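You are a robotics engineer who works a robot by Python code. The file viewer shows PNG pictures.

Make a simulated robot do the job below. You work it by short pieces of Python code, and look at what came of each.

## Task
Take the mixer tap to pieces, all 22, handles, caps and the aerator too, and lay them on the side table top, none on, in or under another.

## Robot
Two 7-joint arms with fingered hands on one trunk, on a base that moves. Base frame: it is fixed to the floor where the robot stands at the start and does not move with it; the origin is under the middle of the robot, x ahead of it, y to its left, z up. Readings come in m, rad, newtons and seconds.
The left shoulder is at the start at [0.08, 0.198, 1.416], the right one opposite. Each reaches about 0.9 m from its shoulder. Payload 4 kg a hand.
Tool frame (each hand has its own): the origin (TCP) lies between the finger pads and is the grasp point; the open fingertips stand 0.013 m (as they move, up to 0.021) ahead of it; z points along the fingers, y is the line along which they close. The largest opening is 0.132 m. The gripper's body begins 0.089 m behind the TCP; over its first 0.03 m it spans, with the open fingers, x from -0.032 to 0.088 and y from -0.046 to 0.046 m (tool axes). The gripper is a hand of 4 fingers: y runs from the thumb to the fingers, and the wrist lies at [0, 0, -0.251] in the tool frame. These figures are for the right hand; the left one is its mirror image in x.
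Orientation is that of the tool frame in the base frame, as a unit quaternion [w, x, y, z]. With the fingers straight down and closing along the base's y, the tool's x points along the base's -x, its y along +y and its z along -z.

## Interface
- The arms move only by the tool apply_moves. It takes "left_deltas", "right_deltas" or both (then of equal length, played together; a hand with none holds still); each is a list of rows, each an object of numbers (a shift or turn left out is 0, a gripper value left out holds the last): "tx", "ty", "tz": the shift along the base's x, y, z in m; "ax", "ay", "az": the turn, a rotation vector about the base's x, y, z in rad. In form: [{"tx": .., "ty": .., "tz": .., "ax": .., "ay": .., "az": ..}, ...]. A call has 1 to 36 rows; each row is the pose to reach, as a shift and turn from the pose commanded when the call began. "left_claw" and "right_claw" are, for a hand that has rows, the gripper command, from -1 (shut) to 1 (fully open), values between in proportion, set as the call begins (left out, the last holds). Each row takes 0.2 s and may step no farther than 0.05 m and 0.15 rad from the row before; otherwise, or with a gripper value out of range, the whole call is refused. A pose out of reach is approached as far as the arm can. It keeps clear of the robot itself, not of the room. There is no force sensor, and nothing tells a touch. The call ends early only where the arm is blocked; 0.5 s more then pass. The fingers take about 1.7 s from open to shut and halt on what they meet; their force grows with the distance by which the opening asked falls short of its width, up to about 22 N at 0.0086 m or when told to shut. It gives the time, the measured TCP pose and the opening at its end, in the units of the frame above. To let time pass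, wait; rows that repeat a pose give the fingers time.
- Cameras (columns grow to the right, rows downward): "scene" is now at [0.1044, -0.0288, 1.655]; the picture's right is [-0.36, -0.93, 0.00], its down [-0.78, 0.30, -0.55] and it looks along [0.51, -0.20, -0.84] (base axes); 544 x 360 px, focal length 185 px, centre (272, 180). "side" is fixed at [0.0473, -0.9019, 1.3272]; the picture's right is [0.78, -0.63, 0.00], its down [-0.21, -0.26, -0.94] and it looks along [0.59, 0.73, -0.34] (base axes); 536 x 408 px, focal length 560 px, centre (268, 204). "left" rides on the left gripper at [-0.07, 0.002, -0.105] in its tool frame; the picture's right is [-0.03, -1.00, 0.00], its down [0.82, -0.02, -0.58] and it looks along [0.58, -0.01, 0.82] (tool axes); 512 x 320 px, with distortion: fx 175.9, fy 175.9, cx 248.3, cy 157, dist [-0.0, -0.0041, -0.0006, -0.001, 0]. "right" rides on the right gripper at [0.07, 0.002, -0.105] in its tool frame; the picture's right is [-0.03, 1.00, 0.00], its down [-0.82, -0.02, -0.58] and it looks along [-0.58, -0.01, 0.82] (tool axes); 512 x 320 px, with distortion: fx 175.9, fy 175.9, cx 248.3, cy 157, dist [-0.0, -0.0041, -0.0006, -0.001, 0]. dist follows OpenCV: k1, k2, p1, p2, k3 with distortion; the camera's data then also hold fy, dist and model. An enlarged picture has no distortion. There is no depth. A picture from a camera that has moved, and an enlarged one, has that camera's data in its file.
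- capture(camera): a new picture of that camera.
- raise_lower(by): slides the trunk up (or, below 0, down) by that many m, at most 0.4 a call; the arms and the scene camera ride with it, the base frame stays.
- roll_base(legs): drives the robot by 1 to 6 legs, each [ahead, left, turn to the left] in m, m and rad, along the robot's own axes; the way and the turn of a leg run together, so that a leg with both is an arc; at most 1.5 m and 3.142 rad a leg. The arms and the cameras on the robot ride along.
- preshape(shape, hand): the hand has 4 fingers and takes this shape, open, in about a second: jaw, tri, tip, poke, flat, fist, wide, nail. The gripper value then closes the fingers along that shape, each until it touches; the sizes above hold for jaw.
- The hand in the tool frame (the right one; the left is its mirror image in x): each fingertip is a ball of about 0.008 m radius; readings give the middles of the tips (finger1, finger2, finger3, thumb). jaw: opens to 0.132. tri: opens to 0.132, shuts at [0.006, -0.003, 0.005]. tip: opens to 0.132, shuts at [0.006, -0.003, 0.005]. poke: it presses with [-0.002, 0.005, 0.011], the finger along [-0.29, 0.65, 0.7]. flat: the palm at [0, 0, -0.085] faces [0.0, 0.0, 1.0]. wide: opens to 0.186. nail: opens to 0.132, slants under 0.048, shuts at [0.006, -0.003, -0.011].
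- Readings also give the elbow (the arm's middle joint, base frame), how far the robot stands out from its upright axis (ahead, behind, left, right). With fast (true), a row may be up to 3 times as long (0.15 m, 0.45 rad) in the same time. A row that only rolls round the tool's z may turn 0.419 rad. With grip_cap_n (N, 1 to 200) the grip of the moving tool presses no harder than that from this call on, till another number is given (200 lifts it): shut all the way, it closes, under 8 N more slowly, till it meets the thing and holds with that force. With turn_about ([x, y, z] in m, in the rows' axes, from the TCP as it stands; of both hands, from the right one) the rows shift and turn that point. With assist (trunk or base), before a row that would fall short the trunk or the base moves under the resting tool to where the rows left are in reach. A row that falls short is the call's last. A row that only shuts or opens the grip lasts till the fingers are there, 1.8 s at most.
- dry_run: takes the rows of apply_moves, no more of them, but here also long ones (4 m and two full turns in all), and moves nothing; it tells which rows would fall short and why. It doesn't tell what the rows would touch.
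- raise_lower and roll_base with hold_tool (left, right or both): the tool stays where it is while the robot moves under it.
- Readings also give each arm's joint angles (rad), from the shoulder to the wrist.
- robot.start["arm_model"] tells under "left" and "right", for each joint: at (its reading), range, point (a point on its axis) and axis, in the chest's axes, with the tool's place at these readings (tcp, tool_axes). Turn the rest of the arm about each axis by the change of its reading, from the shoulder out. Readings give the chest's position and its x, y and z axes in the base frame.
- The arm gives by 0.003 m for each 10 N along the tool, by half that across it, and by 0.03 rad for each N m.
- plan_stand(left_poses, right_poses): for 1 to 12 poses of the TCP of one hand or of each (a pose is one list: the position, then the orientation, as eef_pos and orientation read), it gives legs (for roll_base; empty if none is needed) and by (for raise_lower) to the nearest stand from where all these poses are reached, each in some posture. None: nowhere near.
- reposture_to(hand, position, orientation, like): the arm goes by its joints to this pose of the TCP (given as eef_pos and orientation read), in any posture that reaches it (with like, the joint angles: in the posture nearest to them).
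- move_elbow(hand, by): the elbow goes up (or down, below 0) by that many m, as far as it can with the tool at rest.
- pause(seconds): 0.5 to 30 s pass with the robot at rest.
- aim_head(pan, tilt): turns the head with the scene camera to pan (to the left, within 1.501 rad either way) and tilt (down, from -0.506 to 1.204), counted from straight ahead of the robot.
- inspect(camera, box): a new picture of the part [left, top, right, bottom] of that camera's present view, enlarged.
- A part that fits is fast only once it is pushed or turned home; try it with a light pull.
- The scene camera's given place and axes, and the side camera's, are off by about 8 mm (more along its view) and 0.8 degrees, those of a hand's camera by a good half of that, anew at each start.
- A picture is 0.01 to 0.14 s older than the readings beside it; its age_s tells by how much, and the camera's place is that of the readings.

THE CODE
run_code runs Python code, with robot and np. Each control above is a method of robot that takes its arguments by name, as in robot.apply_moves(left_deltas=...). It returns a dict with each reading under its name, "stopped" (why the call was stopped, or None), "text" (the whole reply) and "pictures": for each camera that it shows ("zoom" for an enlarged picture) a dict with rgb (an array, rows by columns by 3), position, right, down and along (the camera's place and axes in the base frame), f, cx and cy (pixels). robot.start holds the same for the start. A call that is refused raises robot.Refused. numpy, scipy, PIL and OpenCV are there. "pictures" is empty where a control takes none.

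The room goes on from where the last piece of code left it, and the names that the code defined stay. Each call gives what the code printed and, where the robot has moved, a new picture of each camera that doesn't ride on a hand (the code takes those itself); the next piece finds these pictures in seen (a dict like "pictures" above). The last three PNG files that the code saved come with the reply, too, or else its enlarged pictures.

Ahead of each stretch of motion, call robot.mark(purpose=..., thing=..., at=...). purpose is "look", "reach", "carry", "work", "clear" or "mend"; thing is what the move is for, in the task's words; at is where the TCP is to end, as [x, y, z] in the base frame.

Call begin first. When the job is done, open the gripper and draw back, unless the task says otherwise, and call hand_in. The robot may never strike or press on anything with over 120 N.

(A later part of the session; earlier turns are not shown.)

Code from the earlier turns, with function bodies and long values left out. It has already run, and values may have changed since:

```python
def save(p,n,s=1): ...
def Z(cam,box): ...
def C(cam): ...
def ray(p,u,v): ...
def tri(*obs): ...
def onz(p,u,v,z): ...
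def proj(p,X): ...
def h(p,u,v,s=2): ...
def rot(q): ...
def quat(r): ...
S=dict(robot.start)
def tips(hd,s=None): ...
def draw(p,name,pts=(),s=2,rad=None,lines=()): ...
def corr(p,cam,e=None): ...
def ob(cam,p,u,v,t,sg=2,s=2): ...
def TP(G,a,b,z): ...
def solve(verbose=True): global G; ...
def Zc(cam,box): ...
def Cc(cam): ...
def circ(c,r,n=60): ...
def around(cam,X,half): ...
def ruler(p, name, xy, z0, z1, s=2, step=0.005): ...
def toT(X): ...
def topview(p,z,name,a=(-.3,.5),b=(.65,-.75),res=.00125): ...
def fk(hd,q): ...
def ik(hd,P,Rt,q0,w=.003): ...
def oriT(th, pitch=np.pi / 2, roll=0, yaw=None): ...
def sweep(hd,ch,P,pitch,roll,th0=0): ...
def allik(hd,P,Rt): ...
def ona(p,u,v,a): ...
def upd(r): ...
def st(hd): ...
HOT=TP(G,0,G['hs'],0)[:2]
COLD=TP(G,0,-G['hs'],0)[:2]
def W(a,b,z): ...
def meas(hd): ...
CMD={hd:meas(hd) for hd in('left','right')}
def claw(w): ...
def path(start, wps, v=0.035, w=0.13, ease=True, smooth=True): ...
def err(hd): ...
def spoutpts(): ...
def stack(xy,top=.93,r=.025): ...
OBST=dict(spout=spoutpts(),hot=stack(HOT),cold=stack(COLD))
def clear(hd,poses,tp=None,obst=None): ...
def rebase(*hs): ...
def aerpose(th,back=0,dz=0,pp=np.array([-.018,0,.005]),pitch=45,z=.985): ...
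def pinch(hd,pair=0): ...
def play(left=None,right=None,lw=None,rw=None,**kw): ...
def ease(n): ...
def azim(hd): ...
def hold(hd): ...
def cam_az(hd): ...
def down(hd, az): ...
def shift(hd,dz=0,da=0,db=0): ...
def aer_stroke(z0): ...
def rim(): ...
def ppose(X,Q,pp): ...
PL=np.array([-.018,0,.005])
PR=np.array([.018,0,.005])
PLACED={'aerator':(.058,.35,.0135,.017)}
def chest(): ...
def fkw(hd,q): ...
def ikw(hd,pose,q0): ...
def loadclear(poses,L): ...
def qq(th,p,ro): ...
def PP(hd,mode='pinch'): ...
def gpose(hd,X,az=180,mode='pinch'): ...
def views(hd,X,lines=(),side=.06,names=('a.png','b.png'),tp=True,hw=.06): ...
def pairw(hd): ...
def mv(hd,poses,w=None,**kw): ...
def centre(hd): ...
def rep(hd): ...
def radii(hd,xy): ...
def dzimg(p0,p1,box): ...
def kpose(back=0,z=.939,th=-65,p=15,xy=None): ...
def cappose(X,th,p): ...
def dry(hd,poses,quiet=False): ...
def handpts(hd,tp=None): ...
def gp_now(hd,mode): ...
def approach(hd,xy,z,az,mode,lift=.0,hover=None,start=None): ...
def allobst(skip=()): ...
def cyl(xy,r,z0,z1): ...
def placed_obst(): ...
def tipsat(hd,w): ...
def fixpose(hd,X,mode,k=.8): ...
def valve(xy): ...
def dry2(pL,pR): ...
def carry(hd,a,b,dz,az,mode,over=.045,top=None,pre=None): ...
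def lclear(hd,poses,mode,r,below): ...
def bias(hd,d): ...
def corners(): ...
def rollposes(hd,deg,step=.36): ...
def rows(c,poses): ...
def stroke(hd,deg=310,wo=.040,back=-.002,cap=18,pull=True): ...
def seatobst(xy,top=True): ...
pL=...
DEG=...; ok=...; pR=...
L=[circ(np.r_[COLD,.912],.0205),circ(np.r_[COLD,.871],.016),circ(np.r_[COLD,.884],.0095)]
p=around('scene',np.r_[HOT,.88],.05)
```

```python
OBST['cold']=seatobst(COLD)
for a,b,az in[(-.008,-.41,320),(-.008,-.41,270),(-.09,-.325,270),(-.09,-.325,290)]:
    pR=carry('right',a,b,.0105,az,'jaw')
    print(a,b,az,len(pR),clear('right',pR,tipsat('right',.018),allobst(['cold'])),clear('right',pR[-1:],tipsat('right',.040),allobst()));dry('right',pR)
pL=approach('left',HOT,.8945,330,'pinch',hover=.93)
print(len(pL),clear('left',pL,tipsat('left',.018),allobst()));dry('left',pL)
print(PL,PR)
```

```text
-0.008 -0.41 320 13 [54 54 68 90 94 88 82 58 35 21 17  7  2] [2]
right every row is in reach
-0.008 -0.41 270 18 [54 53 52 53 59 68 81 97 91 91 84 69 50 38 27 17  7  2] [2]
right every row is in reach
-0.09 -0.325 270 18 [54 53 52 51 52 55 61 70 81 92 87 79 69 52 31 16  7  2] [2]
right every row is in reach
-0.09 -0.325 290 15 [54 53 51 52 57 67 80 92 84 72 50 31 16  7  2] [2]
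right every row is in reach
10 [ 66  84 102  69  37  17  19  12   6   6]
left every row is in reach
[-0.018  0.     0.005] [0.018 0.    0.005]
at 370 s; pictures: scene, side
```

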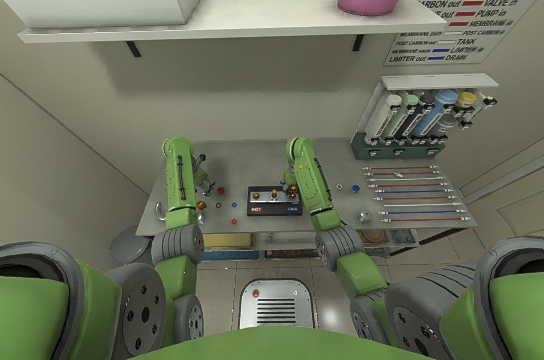

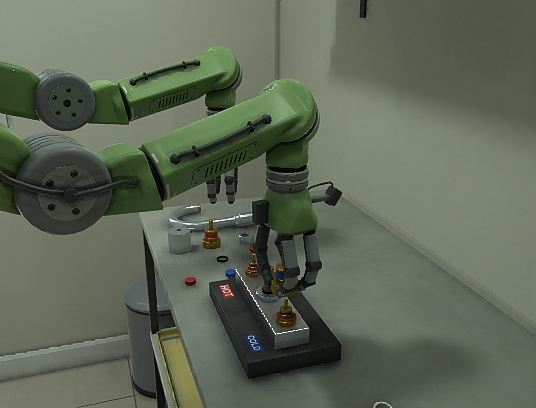

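```python
pR=carry('right',-.008,-.41,.0105,320,'jaw')
pL=hold('left')*3+pL
if dry2(pL,pR):
    robot.mark(purpose='carry',thing='cold headgear to the table; left hand to the hot jumper',at=[float(x) for x in pR[-1][0]])
    play(left=pL,right=pR,lw=.018)
    rep('left');rep('right')
    views('left',np.r_[HOT,.888],[circ(np.r_[HOT,.884],.0095),circ(np.r_[HOT,.8985],.003)],side=.035,hw=.04)
    p=around('right',W(-.008,-.41,.82),.06);draw(p,'c.png')
```

```text
ok gap 0.416
left pinch [0.0021 0.0834 0.8941] centre [-0.0135  0.0927  0.894 ] pairs [0.0182 0.0173] err [ 1.3 -1.1 -0.3] t 373.2
right pinch [ 0.0075 -0.4225  0.8139] centre [-0.0066 -0.41    0.8134] pairs [0.0116 0.0179] err [0.6 0.2 1.2] t 373.2
at 373 s; pictures: scene, side, a.png, b.png, c.png
```

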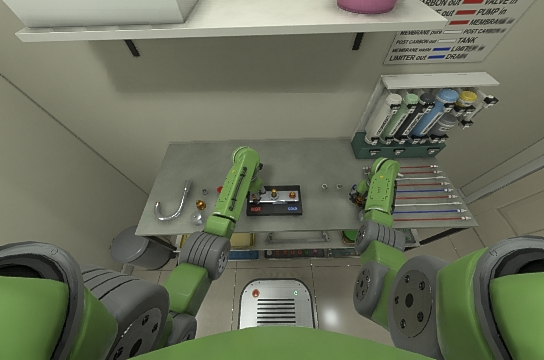

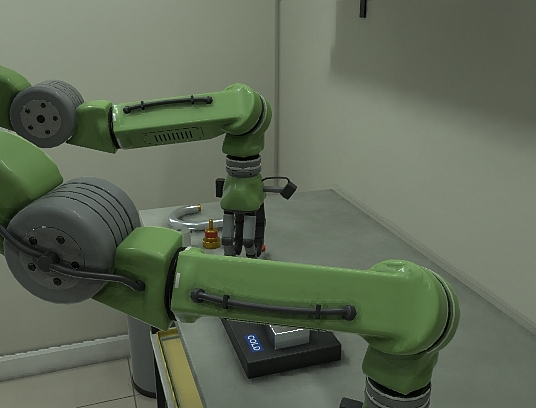

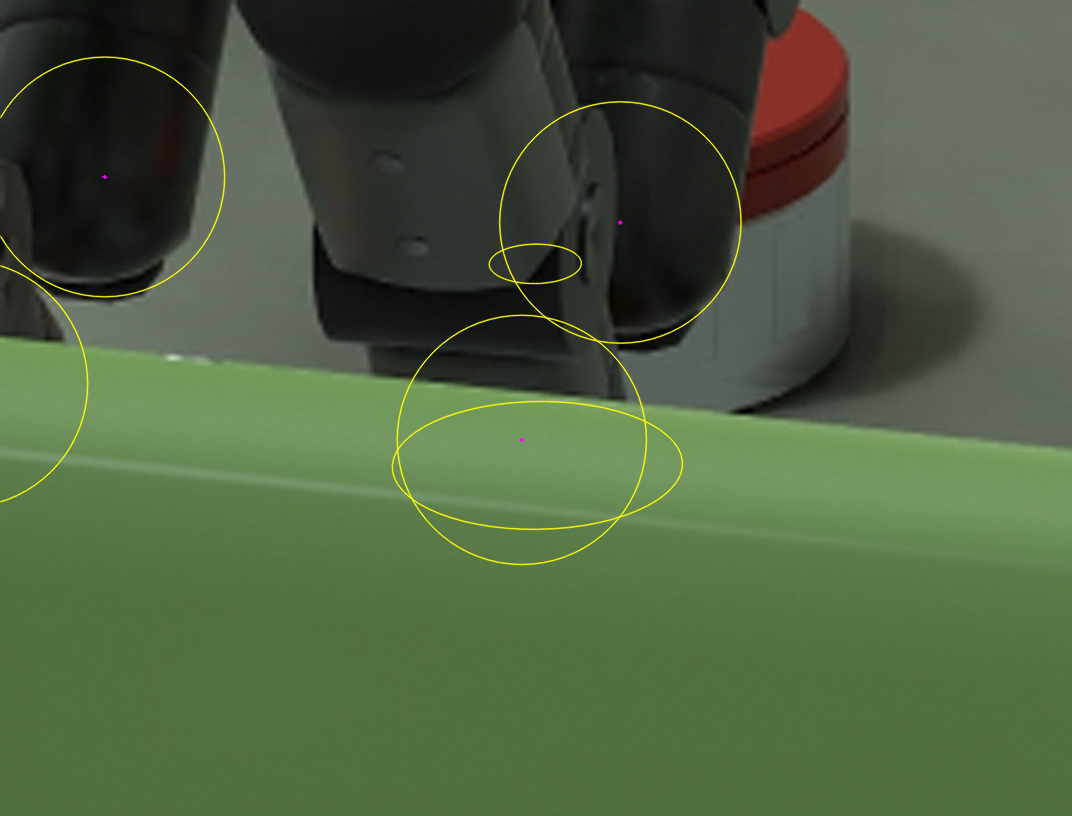

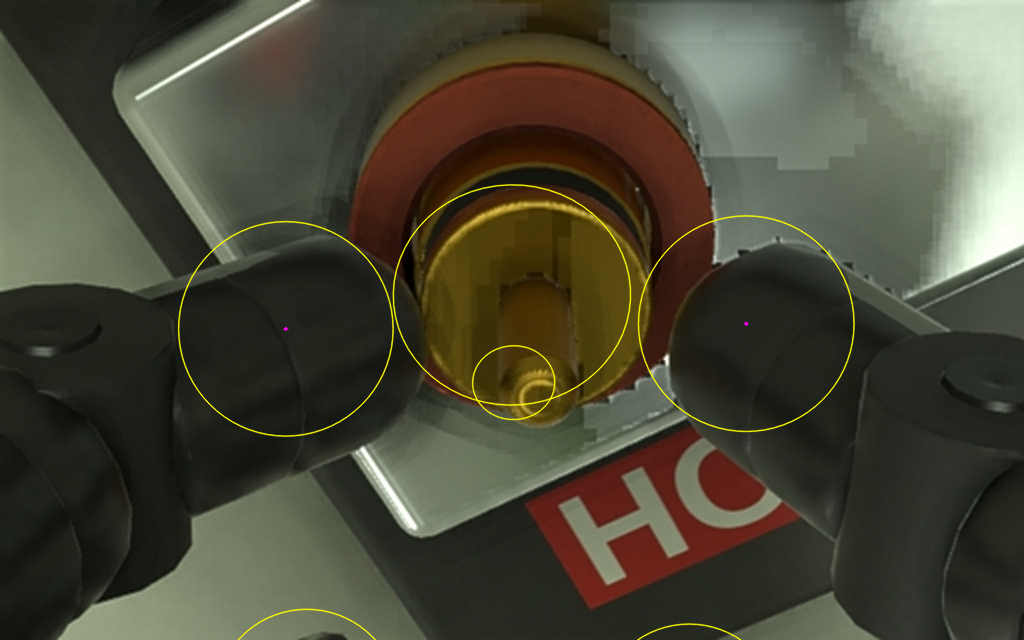

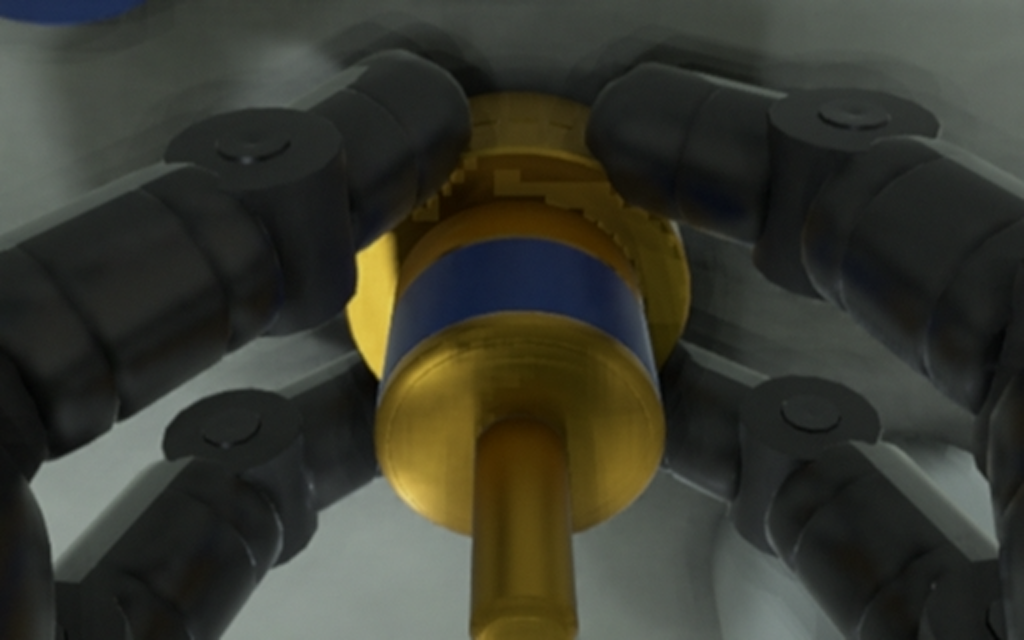

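```python
PLACED['cold headgear']=(-.007,-.41,.0205,.0655)
robot.mark(purpose='reach',thing='hot jumper (right hand lets go of the cold headgear)',at=[float(x) for x in CMD['left'][0]])
pL=[fixpose('left',np.r_[HOT,.8945],'pinch',.85)]
play(left=pL*3,right=hold('right')*3,rw=.040)
rep('left');rep('right')
pR=path(CMD['right'],[shift('right',.065),gpose('right',W(0,-.39,.92),305,'jaw'),gpose('right',W(.0,-.31,.96),260,'jaw')],v=.024)
print(len(pR),clear('right',pR,tipsat('right',.040),allobst()))
print(dry2(hold('left'),pR))
views('left',np.r_[HOT,.888],[circ(np.r_[HOT,.884],.0095),circ(np.r_[HOT,.8985],.003)],side=.035,hw=.04,names=('x.png','b.png'));None
```

```text
left pinch [0.     0.085  0.8945] centre [-0.0156  0.0943  0.8944] pairs [0.0182 0.0173] err [ 1.  -0.5 -0.3] t 374.3
right pinch [ 0.0071 -0.4213  0.8124] centre [-0.0074 -0.41    0.8127] pairs [0.0423 0.0409] err [0.7 0.6 1.2] t 374.3
12 [  4   4   7  24  41  53  63  73  83  94 104 106]
ok gap 0.405
True
at 374 s; pictures: scene, side, x.png, b.png
```

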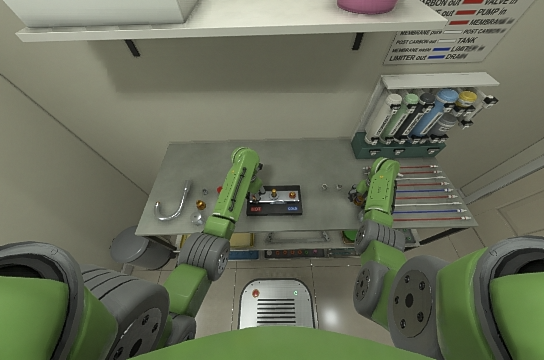

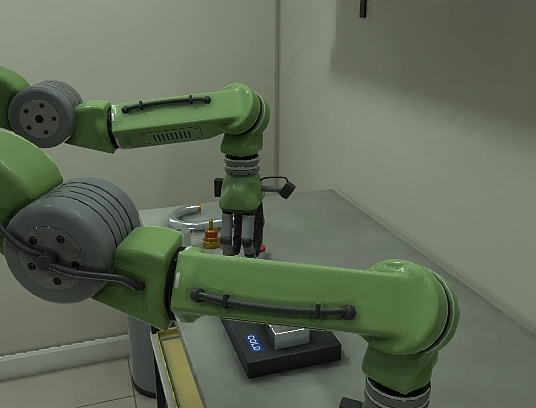

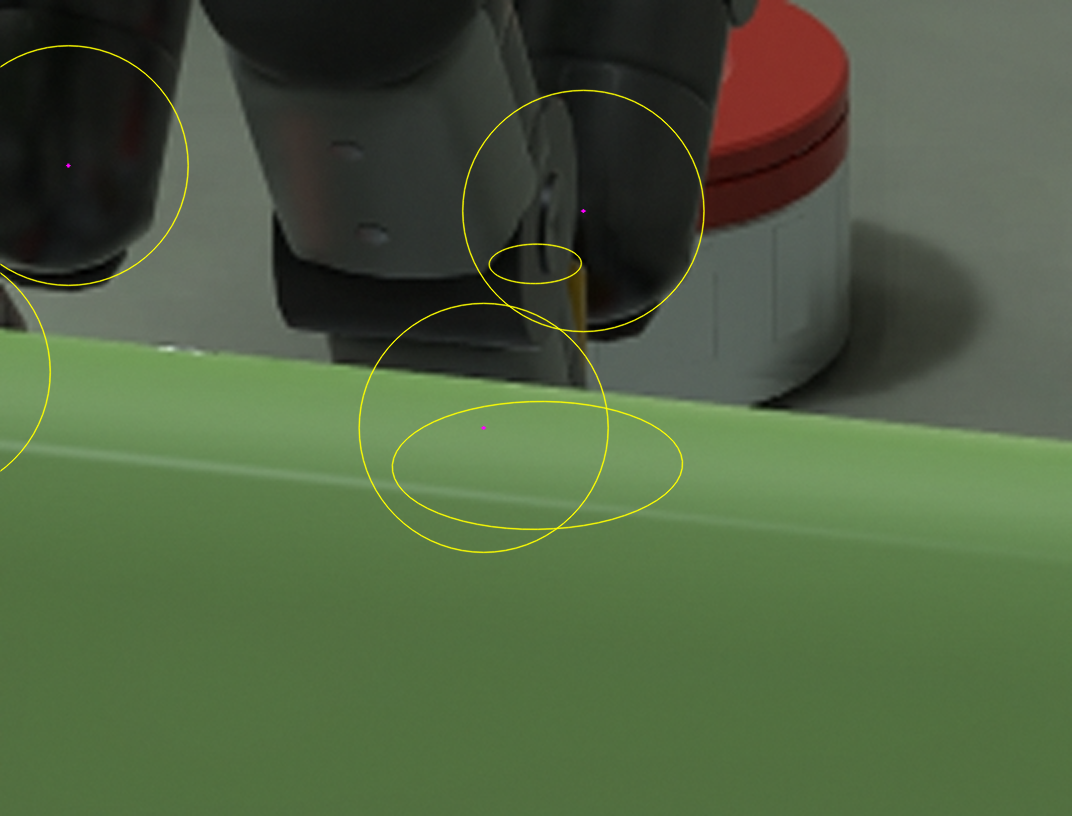

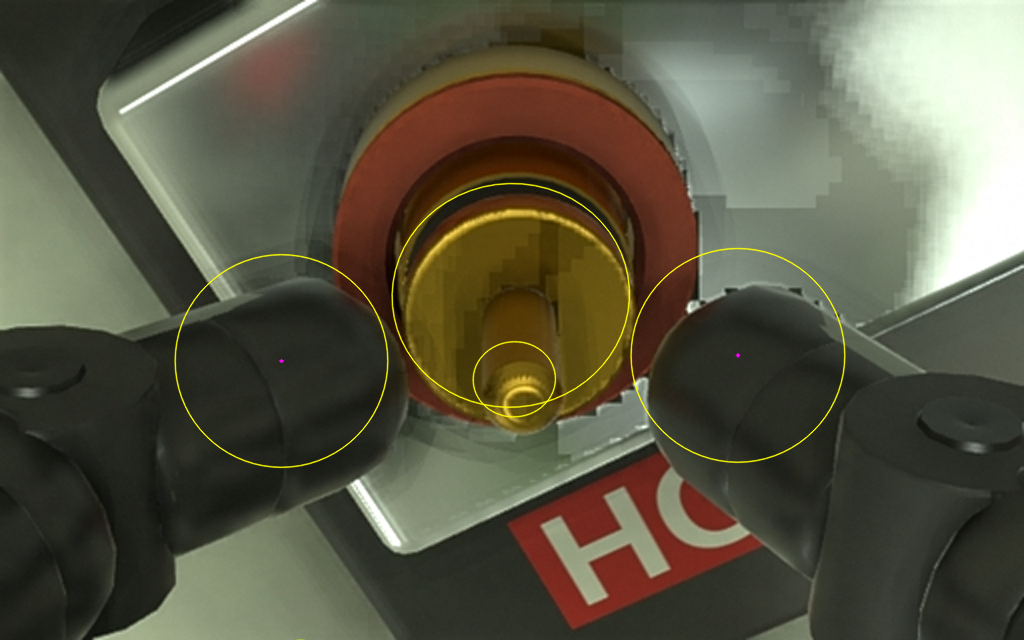

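```python
pL=hold('left')*9+[shift('left',z) for z in(.003,.007,.010)]
play(left=pL,right=pR,lw=0,grip_cap_n=5)
rep('left')
views('left',np.r_[HOT,.888],[],side=.035,hw=.04,tp=False);None
```

```text
left pinch [-0.0023  0.0862  0.9036] centre [-0.0174  0.0956  0.9039] pairs [ 0.0017 -0.004 ] err [-0.   1.7 -0.9] t 377.2
at 377 s; pictures: scene, side, a.png, b.png
```

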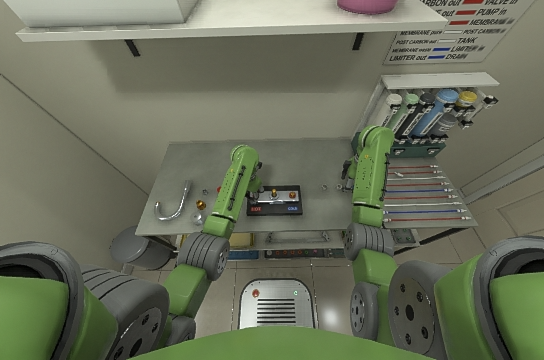

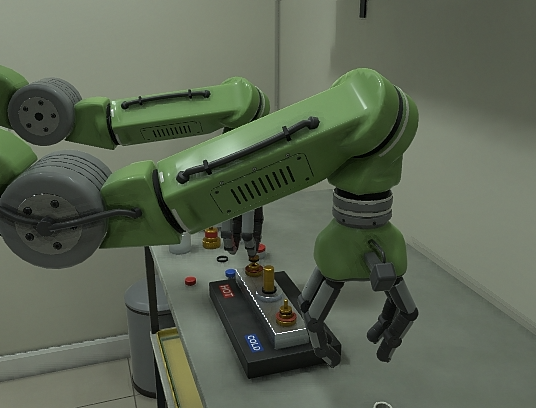

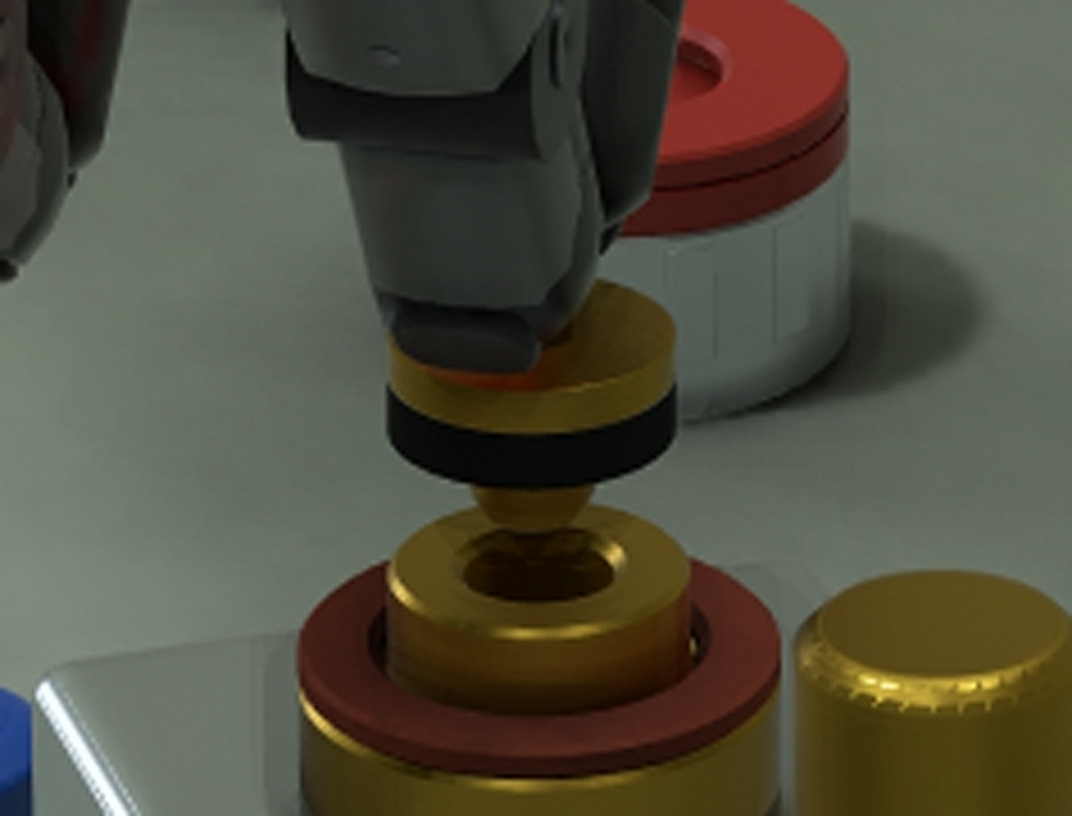

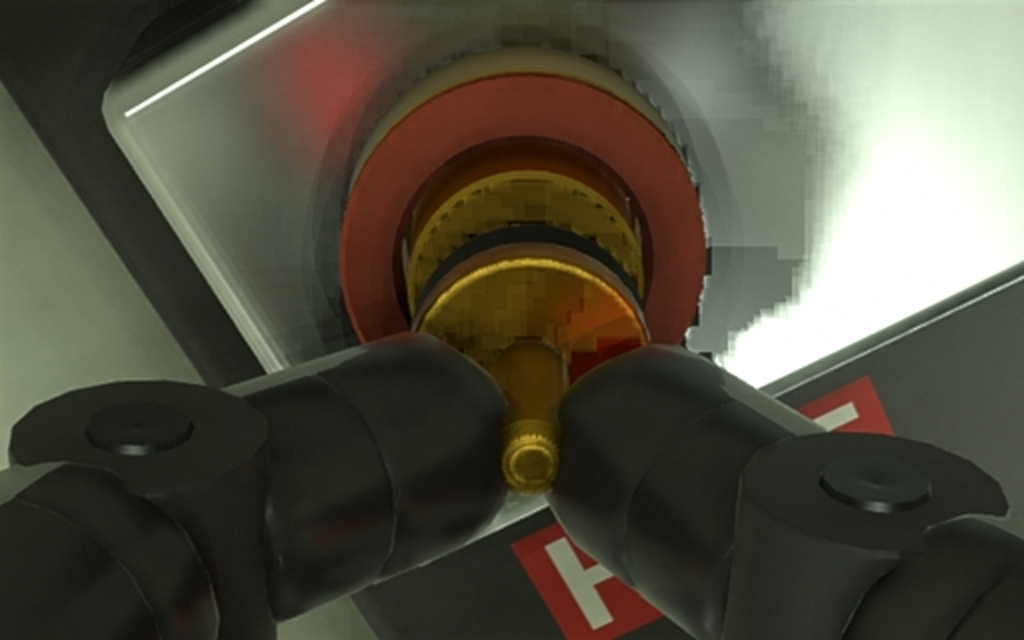

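```python
OBST['hot']=np.vstack([cyl(HOT,.016,.861,.871),cyl(HOT,.010,.871,.877)])
pL=carry('left',.068,.192,.0232,330,'pinch',pre=.918,over=.04)
print(len(pL),clear('left',pL,tipsat('left',.004),allobst()))
print([toT(p[0]+p[1].apply(PL)).round(3).tolist() for p in pL])
JC=W(-.0005,-.0847,.8945)
pR=hold('right')*2+approach('right',JC[:2],.8945,250,'pinch',hover=.93)
print(len(pR),clear('right',pR,tipsat('right',.018),allobst()));print(dry2(pL,pR))
p=around('side',np.r_[COLD,.885],.03);draw(p,'a.png',lines=[circ(np.r_[JC[:2],.884],.0095),circ(np.r_[JC[:2],.8985],.003)])
p=around('scene',np.r_[COLD,.885],.04);draw(p,'b.png',lines=[circ(np.r_[JC[:2],.884],.0095),circ(np.r_[JC[:2],.8985],.003)])
```

```text
8 [33 45 64 65 39 29 20 15]
[[-0.001, 0.102, 0.918], [0.022, 0.131, 0.918], [0.046, 0.159, 0.915], [0.06, 0.18, 0.888], [0.067, 0.191, 0.853], [0.068, 0.192, 0.838], [0.068, 0.192, 0.829], [0.068, 0.192, 0.824]]
13 [106 106 114 130 111  77  44  19  21  19  12   6   6]
ok gap 0.273
True
at 377 s; pictures: scene, side, a.png, b.png
```

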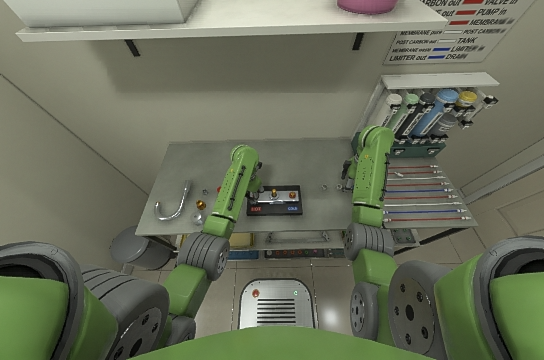

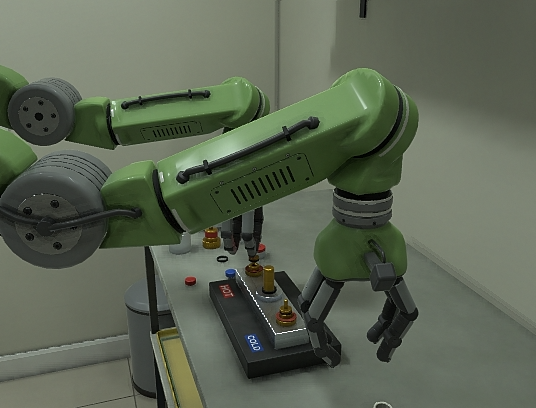

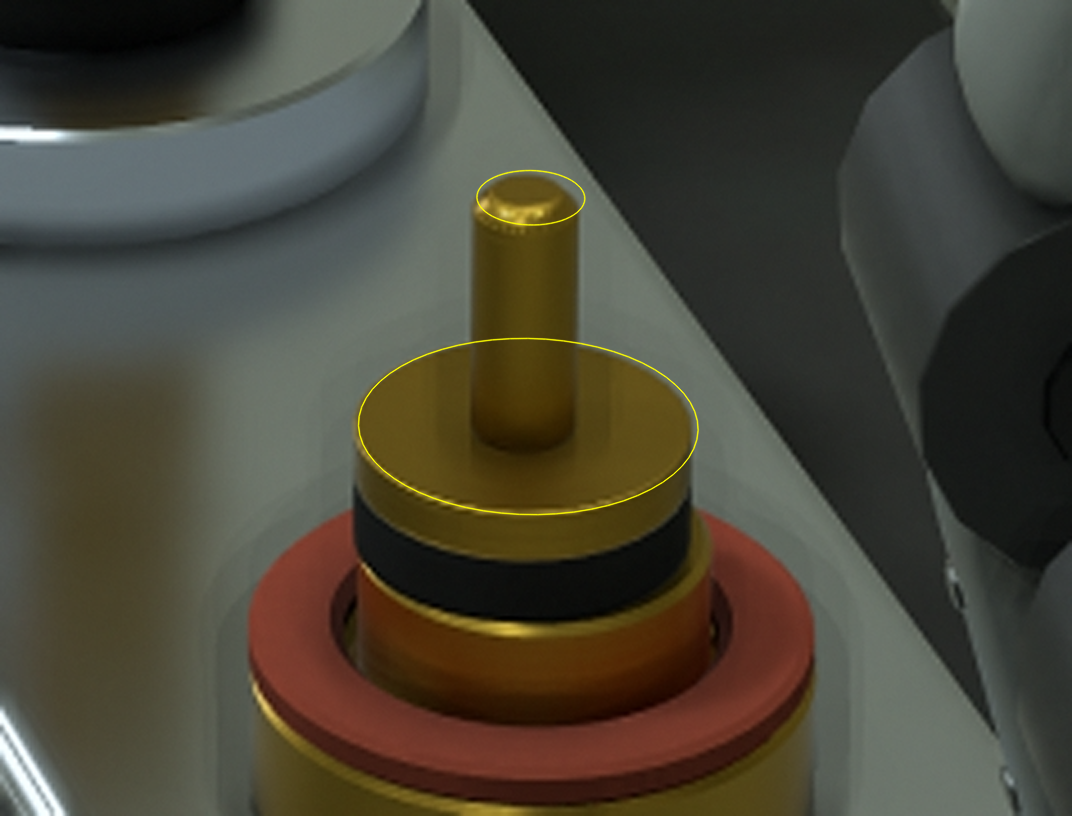

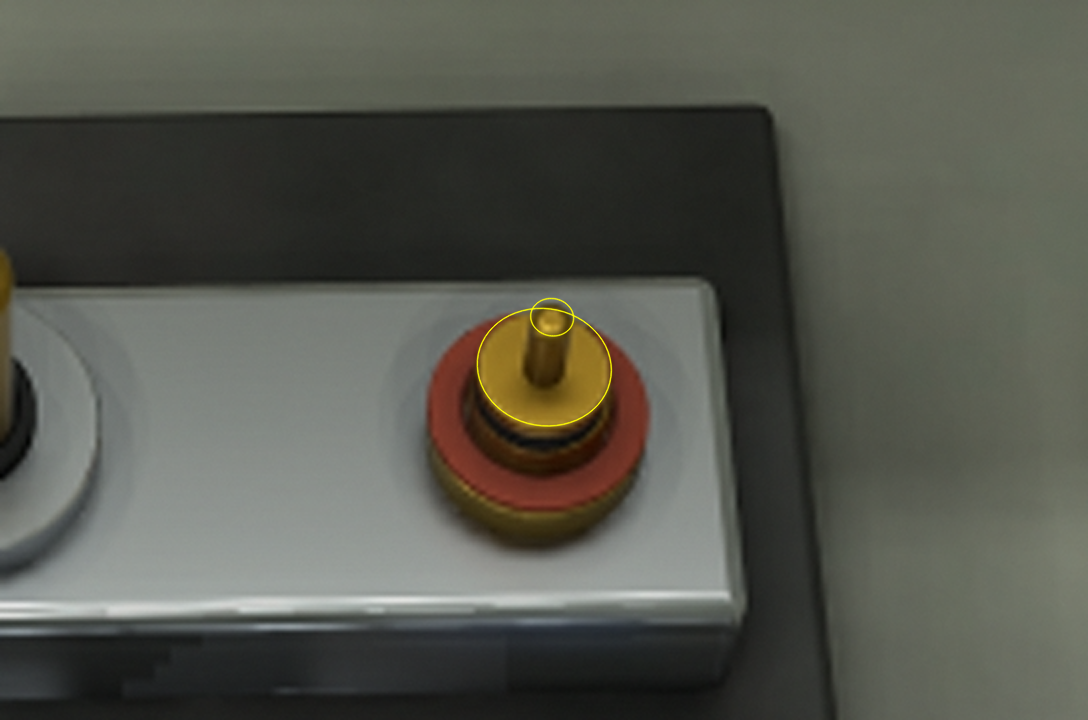

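```python
pL=[shift('left',.005)]+pL
robot.mark(purpose='carry',thing='hot jumper to the table; right hand to the cold jumper',at=[float(x) for x in pL[-1][0]])
play(left=pL,right=pR,rw=.018)
rep('left');rep('right')
views('right',np.r_[COLD,.888],[circ(np.r_[JC[:2],.884],.0095),circ(np.r_[JC[:2],.8985],.003)],side=.035,hw=.04)
p=around('left',pinch('left')-[0,0,.01],.04);draw(p,'c.png')
```

```text
left pinch [0.0691 0.1914 0.8234] centre [0.0536 0.2002 0.8238] pairs [ 0.0017 -0.004 ] err [ 0.9 -0.3 -0.2] t 381.0
right pinch [-0.0024 -0.0843  0.8941] centre [ 0.0038 -0.0671  0.8935] pairs [0.0187 0.0182] err [-1.8  1.  -0.5] t 381.0
at 381 s; pictures: scene, side, a.png, b.png, c.png
```

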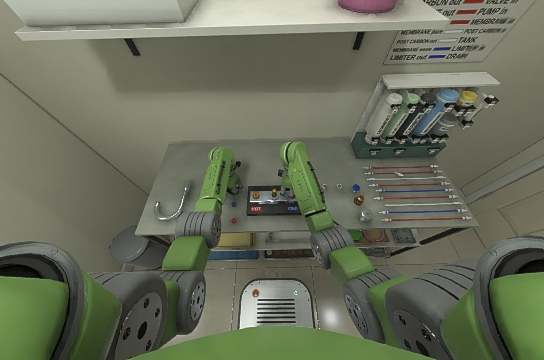

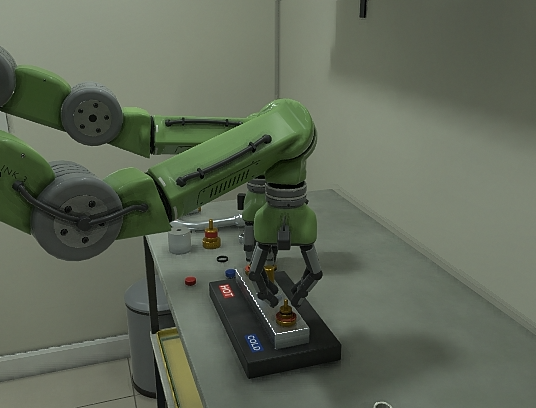

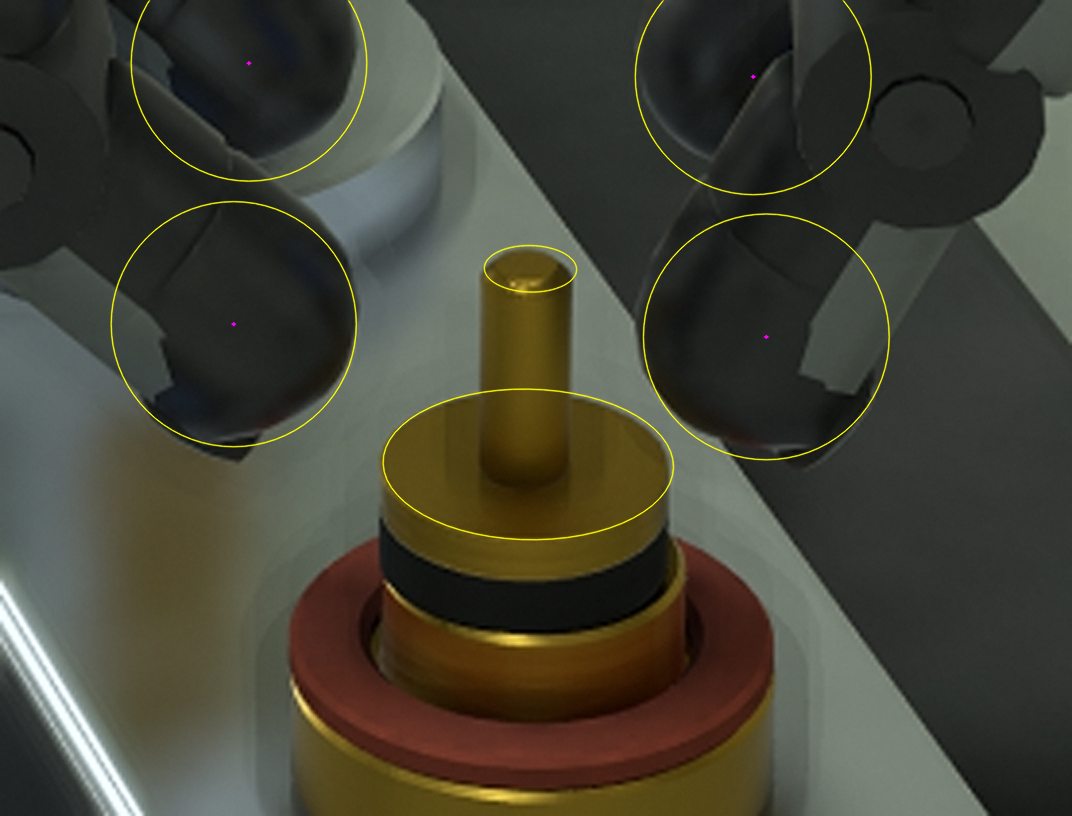

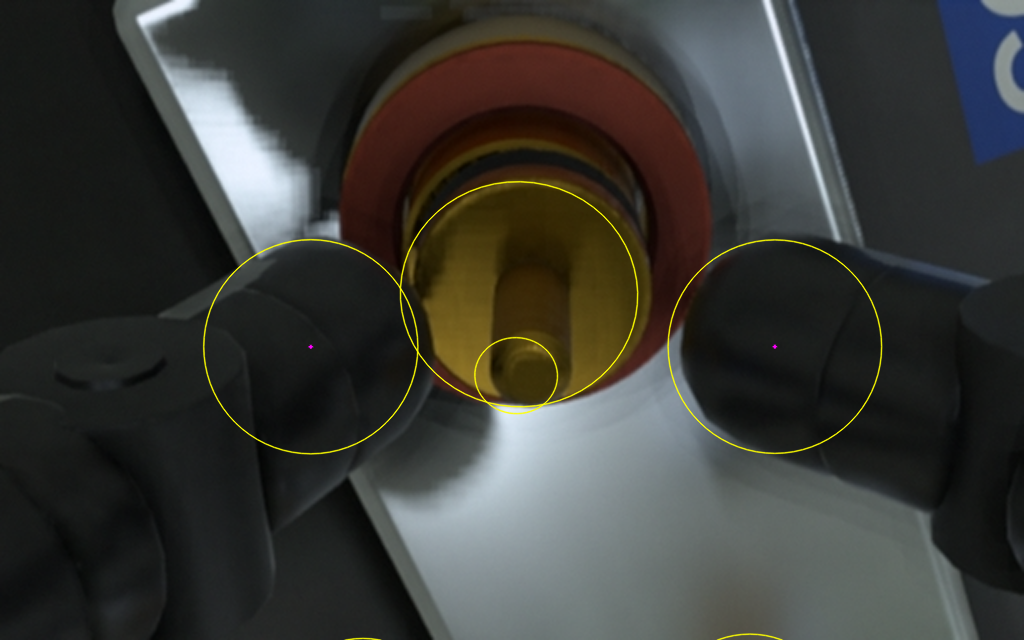

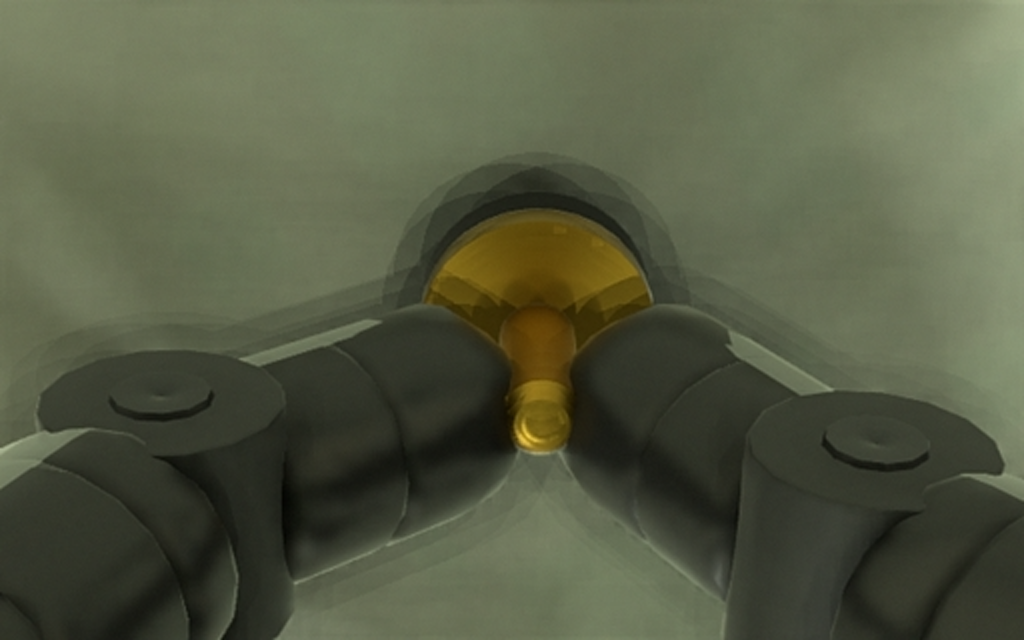

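```python
robot.mark(purpose='reach',thing='cold jumper (left hand lets go of the hot jumper)',at=[float(x) for x in CMD['right'][0]])
play(left=hold('left')*3,right=[fixpose('right',W(-.0008,-.0847,.8945),'pinch',.9)]*3,lw=.028)
rep('right')
pL=path(CMD['left'],[shift('left',.03),gpose('left',W(.045,.225,.895),330,'pinch'),gpose('left',W(.02,.26,.90),330,'pinch')],v=.015)
print(clear('left',pL,tipsat('left',.028),allobst()))
pR=hold('right')*9+[shift('right',z) for z in(.003,.007,.010)]
if dry2(pL,pR):
    play(left=pL,right=pR,rw=0,grip_cap_n=5)
rep('right')
p=around('side',np.r_[COLD,.885],.035);draw(p,'a.png')
p=around('left',W(.06,.266,.815),.04);draw(p,'b.png')
p=around('left',W(.068,.192,.808),.04);draw(p,'c.png')
```

```text
right pinch [-0.0008 -0.086   0.8953] centre [ 0.0054 -0.0688  0.8948] pairs [0.0187 0.0182] err [-1.7 -0.3  0.4] t 382.1
[16 26 37 46 55 62 65 62 50 46]
ok gap 0.273
right pinch [-0.0004 -0.0849  0.9051] centre [ 0.0056 -0.0681  0.9052] pairs [ 0.0019 -0.0038] err [-1.5  0.4  0.6] t 385.0
at 385 s; pictures: scene, side, a.png, b.png, c.png
```

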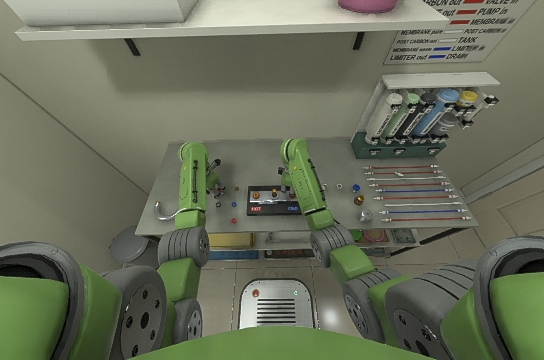

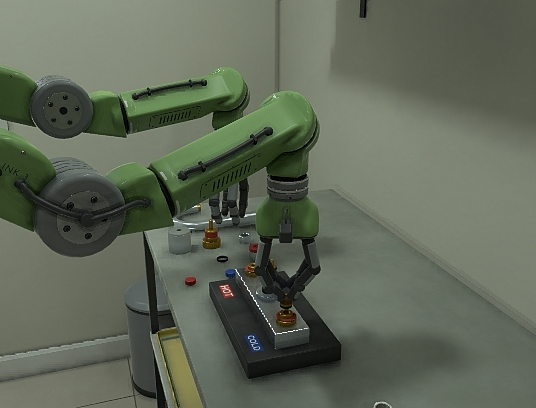

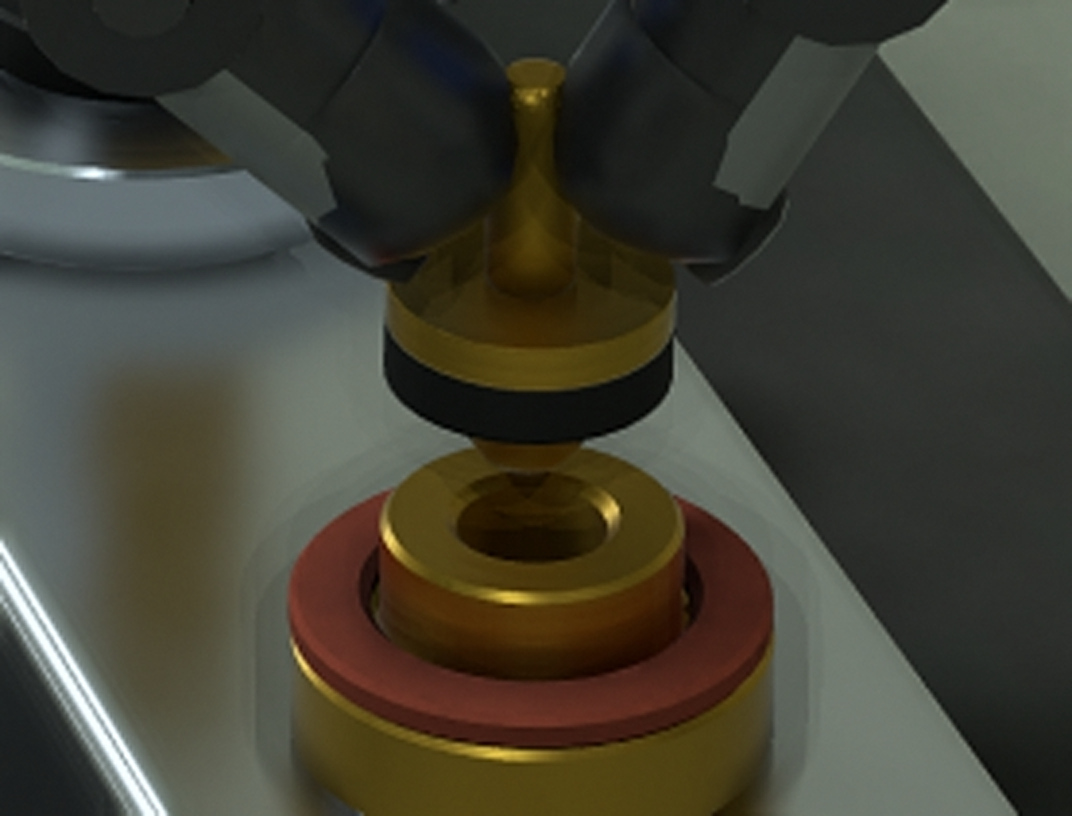

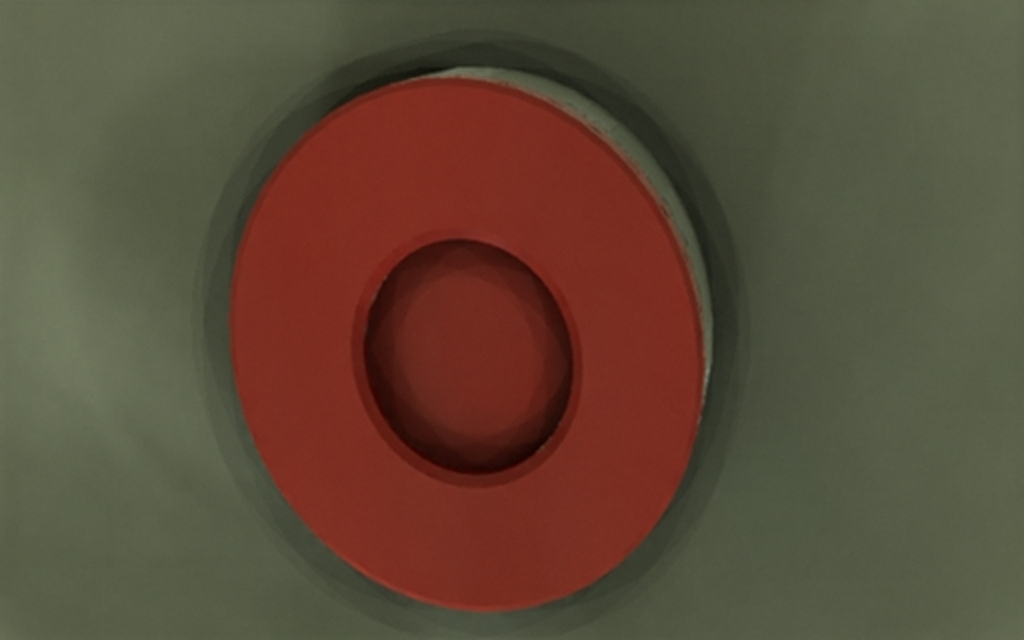

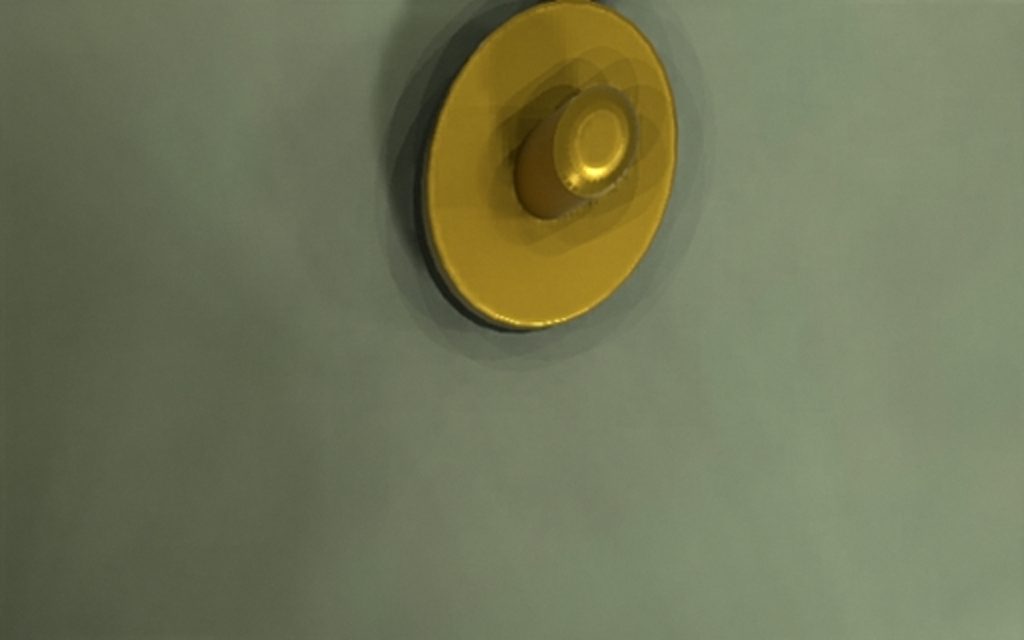

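```python
PLACED['hot jumper']=(.069,.1915,.0095,.028)
OBST['cold']=np.vstack([cyl(COLD,.016,.861,.871),cyl(COLD,.010,.871,.877)])
pR=[shift('right',.005)]+carry('right',.07,-.19,.0232,250,'pinch',pre=.92,over=.04)
print(len(pR),clear('right',pR,tipsat('right',.004),allobst()),clear('right',pR[-1:],tipsat('right',.028),allobst()))
pL=hold('left')*1+approach('left',HOT,.8712,258,'pinch',hover=.915)
print(len(pL),clear('left',pL,tipsat('left',.042),allobst()))
if dry2(pL,pR):
    robot.mark(purpose='carry',thing='cold jumper to the table; left hand to the hot fibre washer',at=[float(x) for x in pR[-1][0]])
    play(left=pL,right=pR,lw=.042)
    rep('left');rep('right')
    views('left',np.r_[HOT,.872],[circ(np.r_[HOT,.871],.016)],side=.04,hw=.045)
    p=around('right',pinch('right')-[0,0,.01],.04);draw(p,'c.png')
```

```text
9 [25 36 40 58 52 27 20 17 15] [12]
16 [43 48 58 69 83 87 84 74 63 48 33 31 25 16  7  5]
ok gap 0.285
left pinch [0.     0.084  0.8705] centre [0.0041 0.1017 0.8705] pairs [0.0433 0.043 ] err [ 0.4 -0.7 -1. ] t 388.5
right pinch [ 0.0677 -0.1898  0.8256] centre [ 0.0738 -0.173   0.8248] pairs [-0.0037 -0.0038] err [-2.3  0.3  0. ] t 388.5
at 389 s; pictures: scene, side, a.png, b.png, c.png
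```

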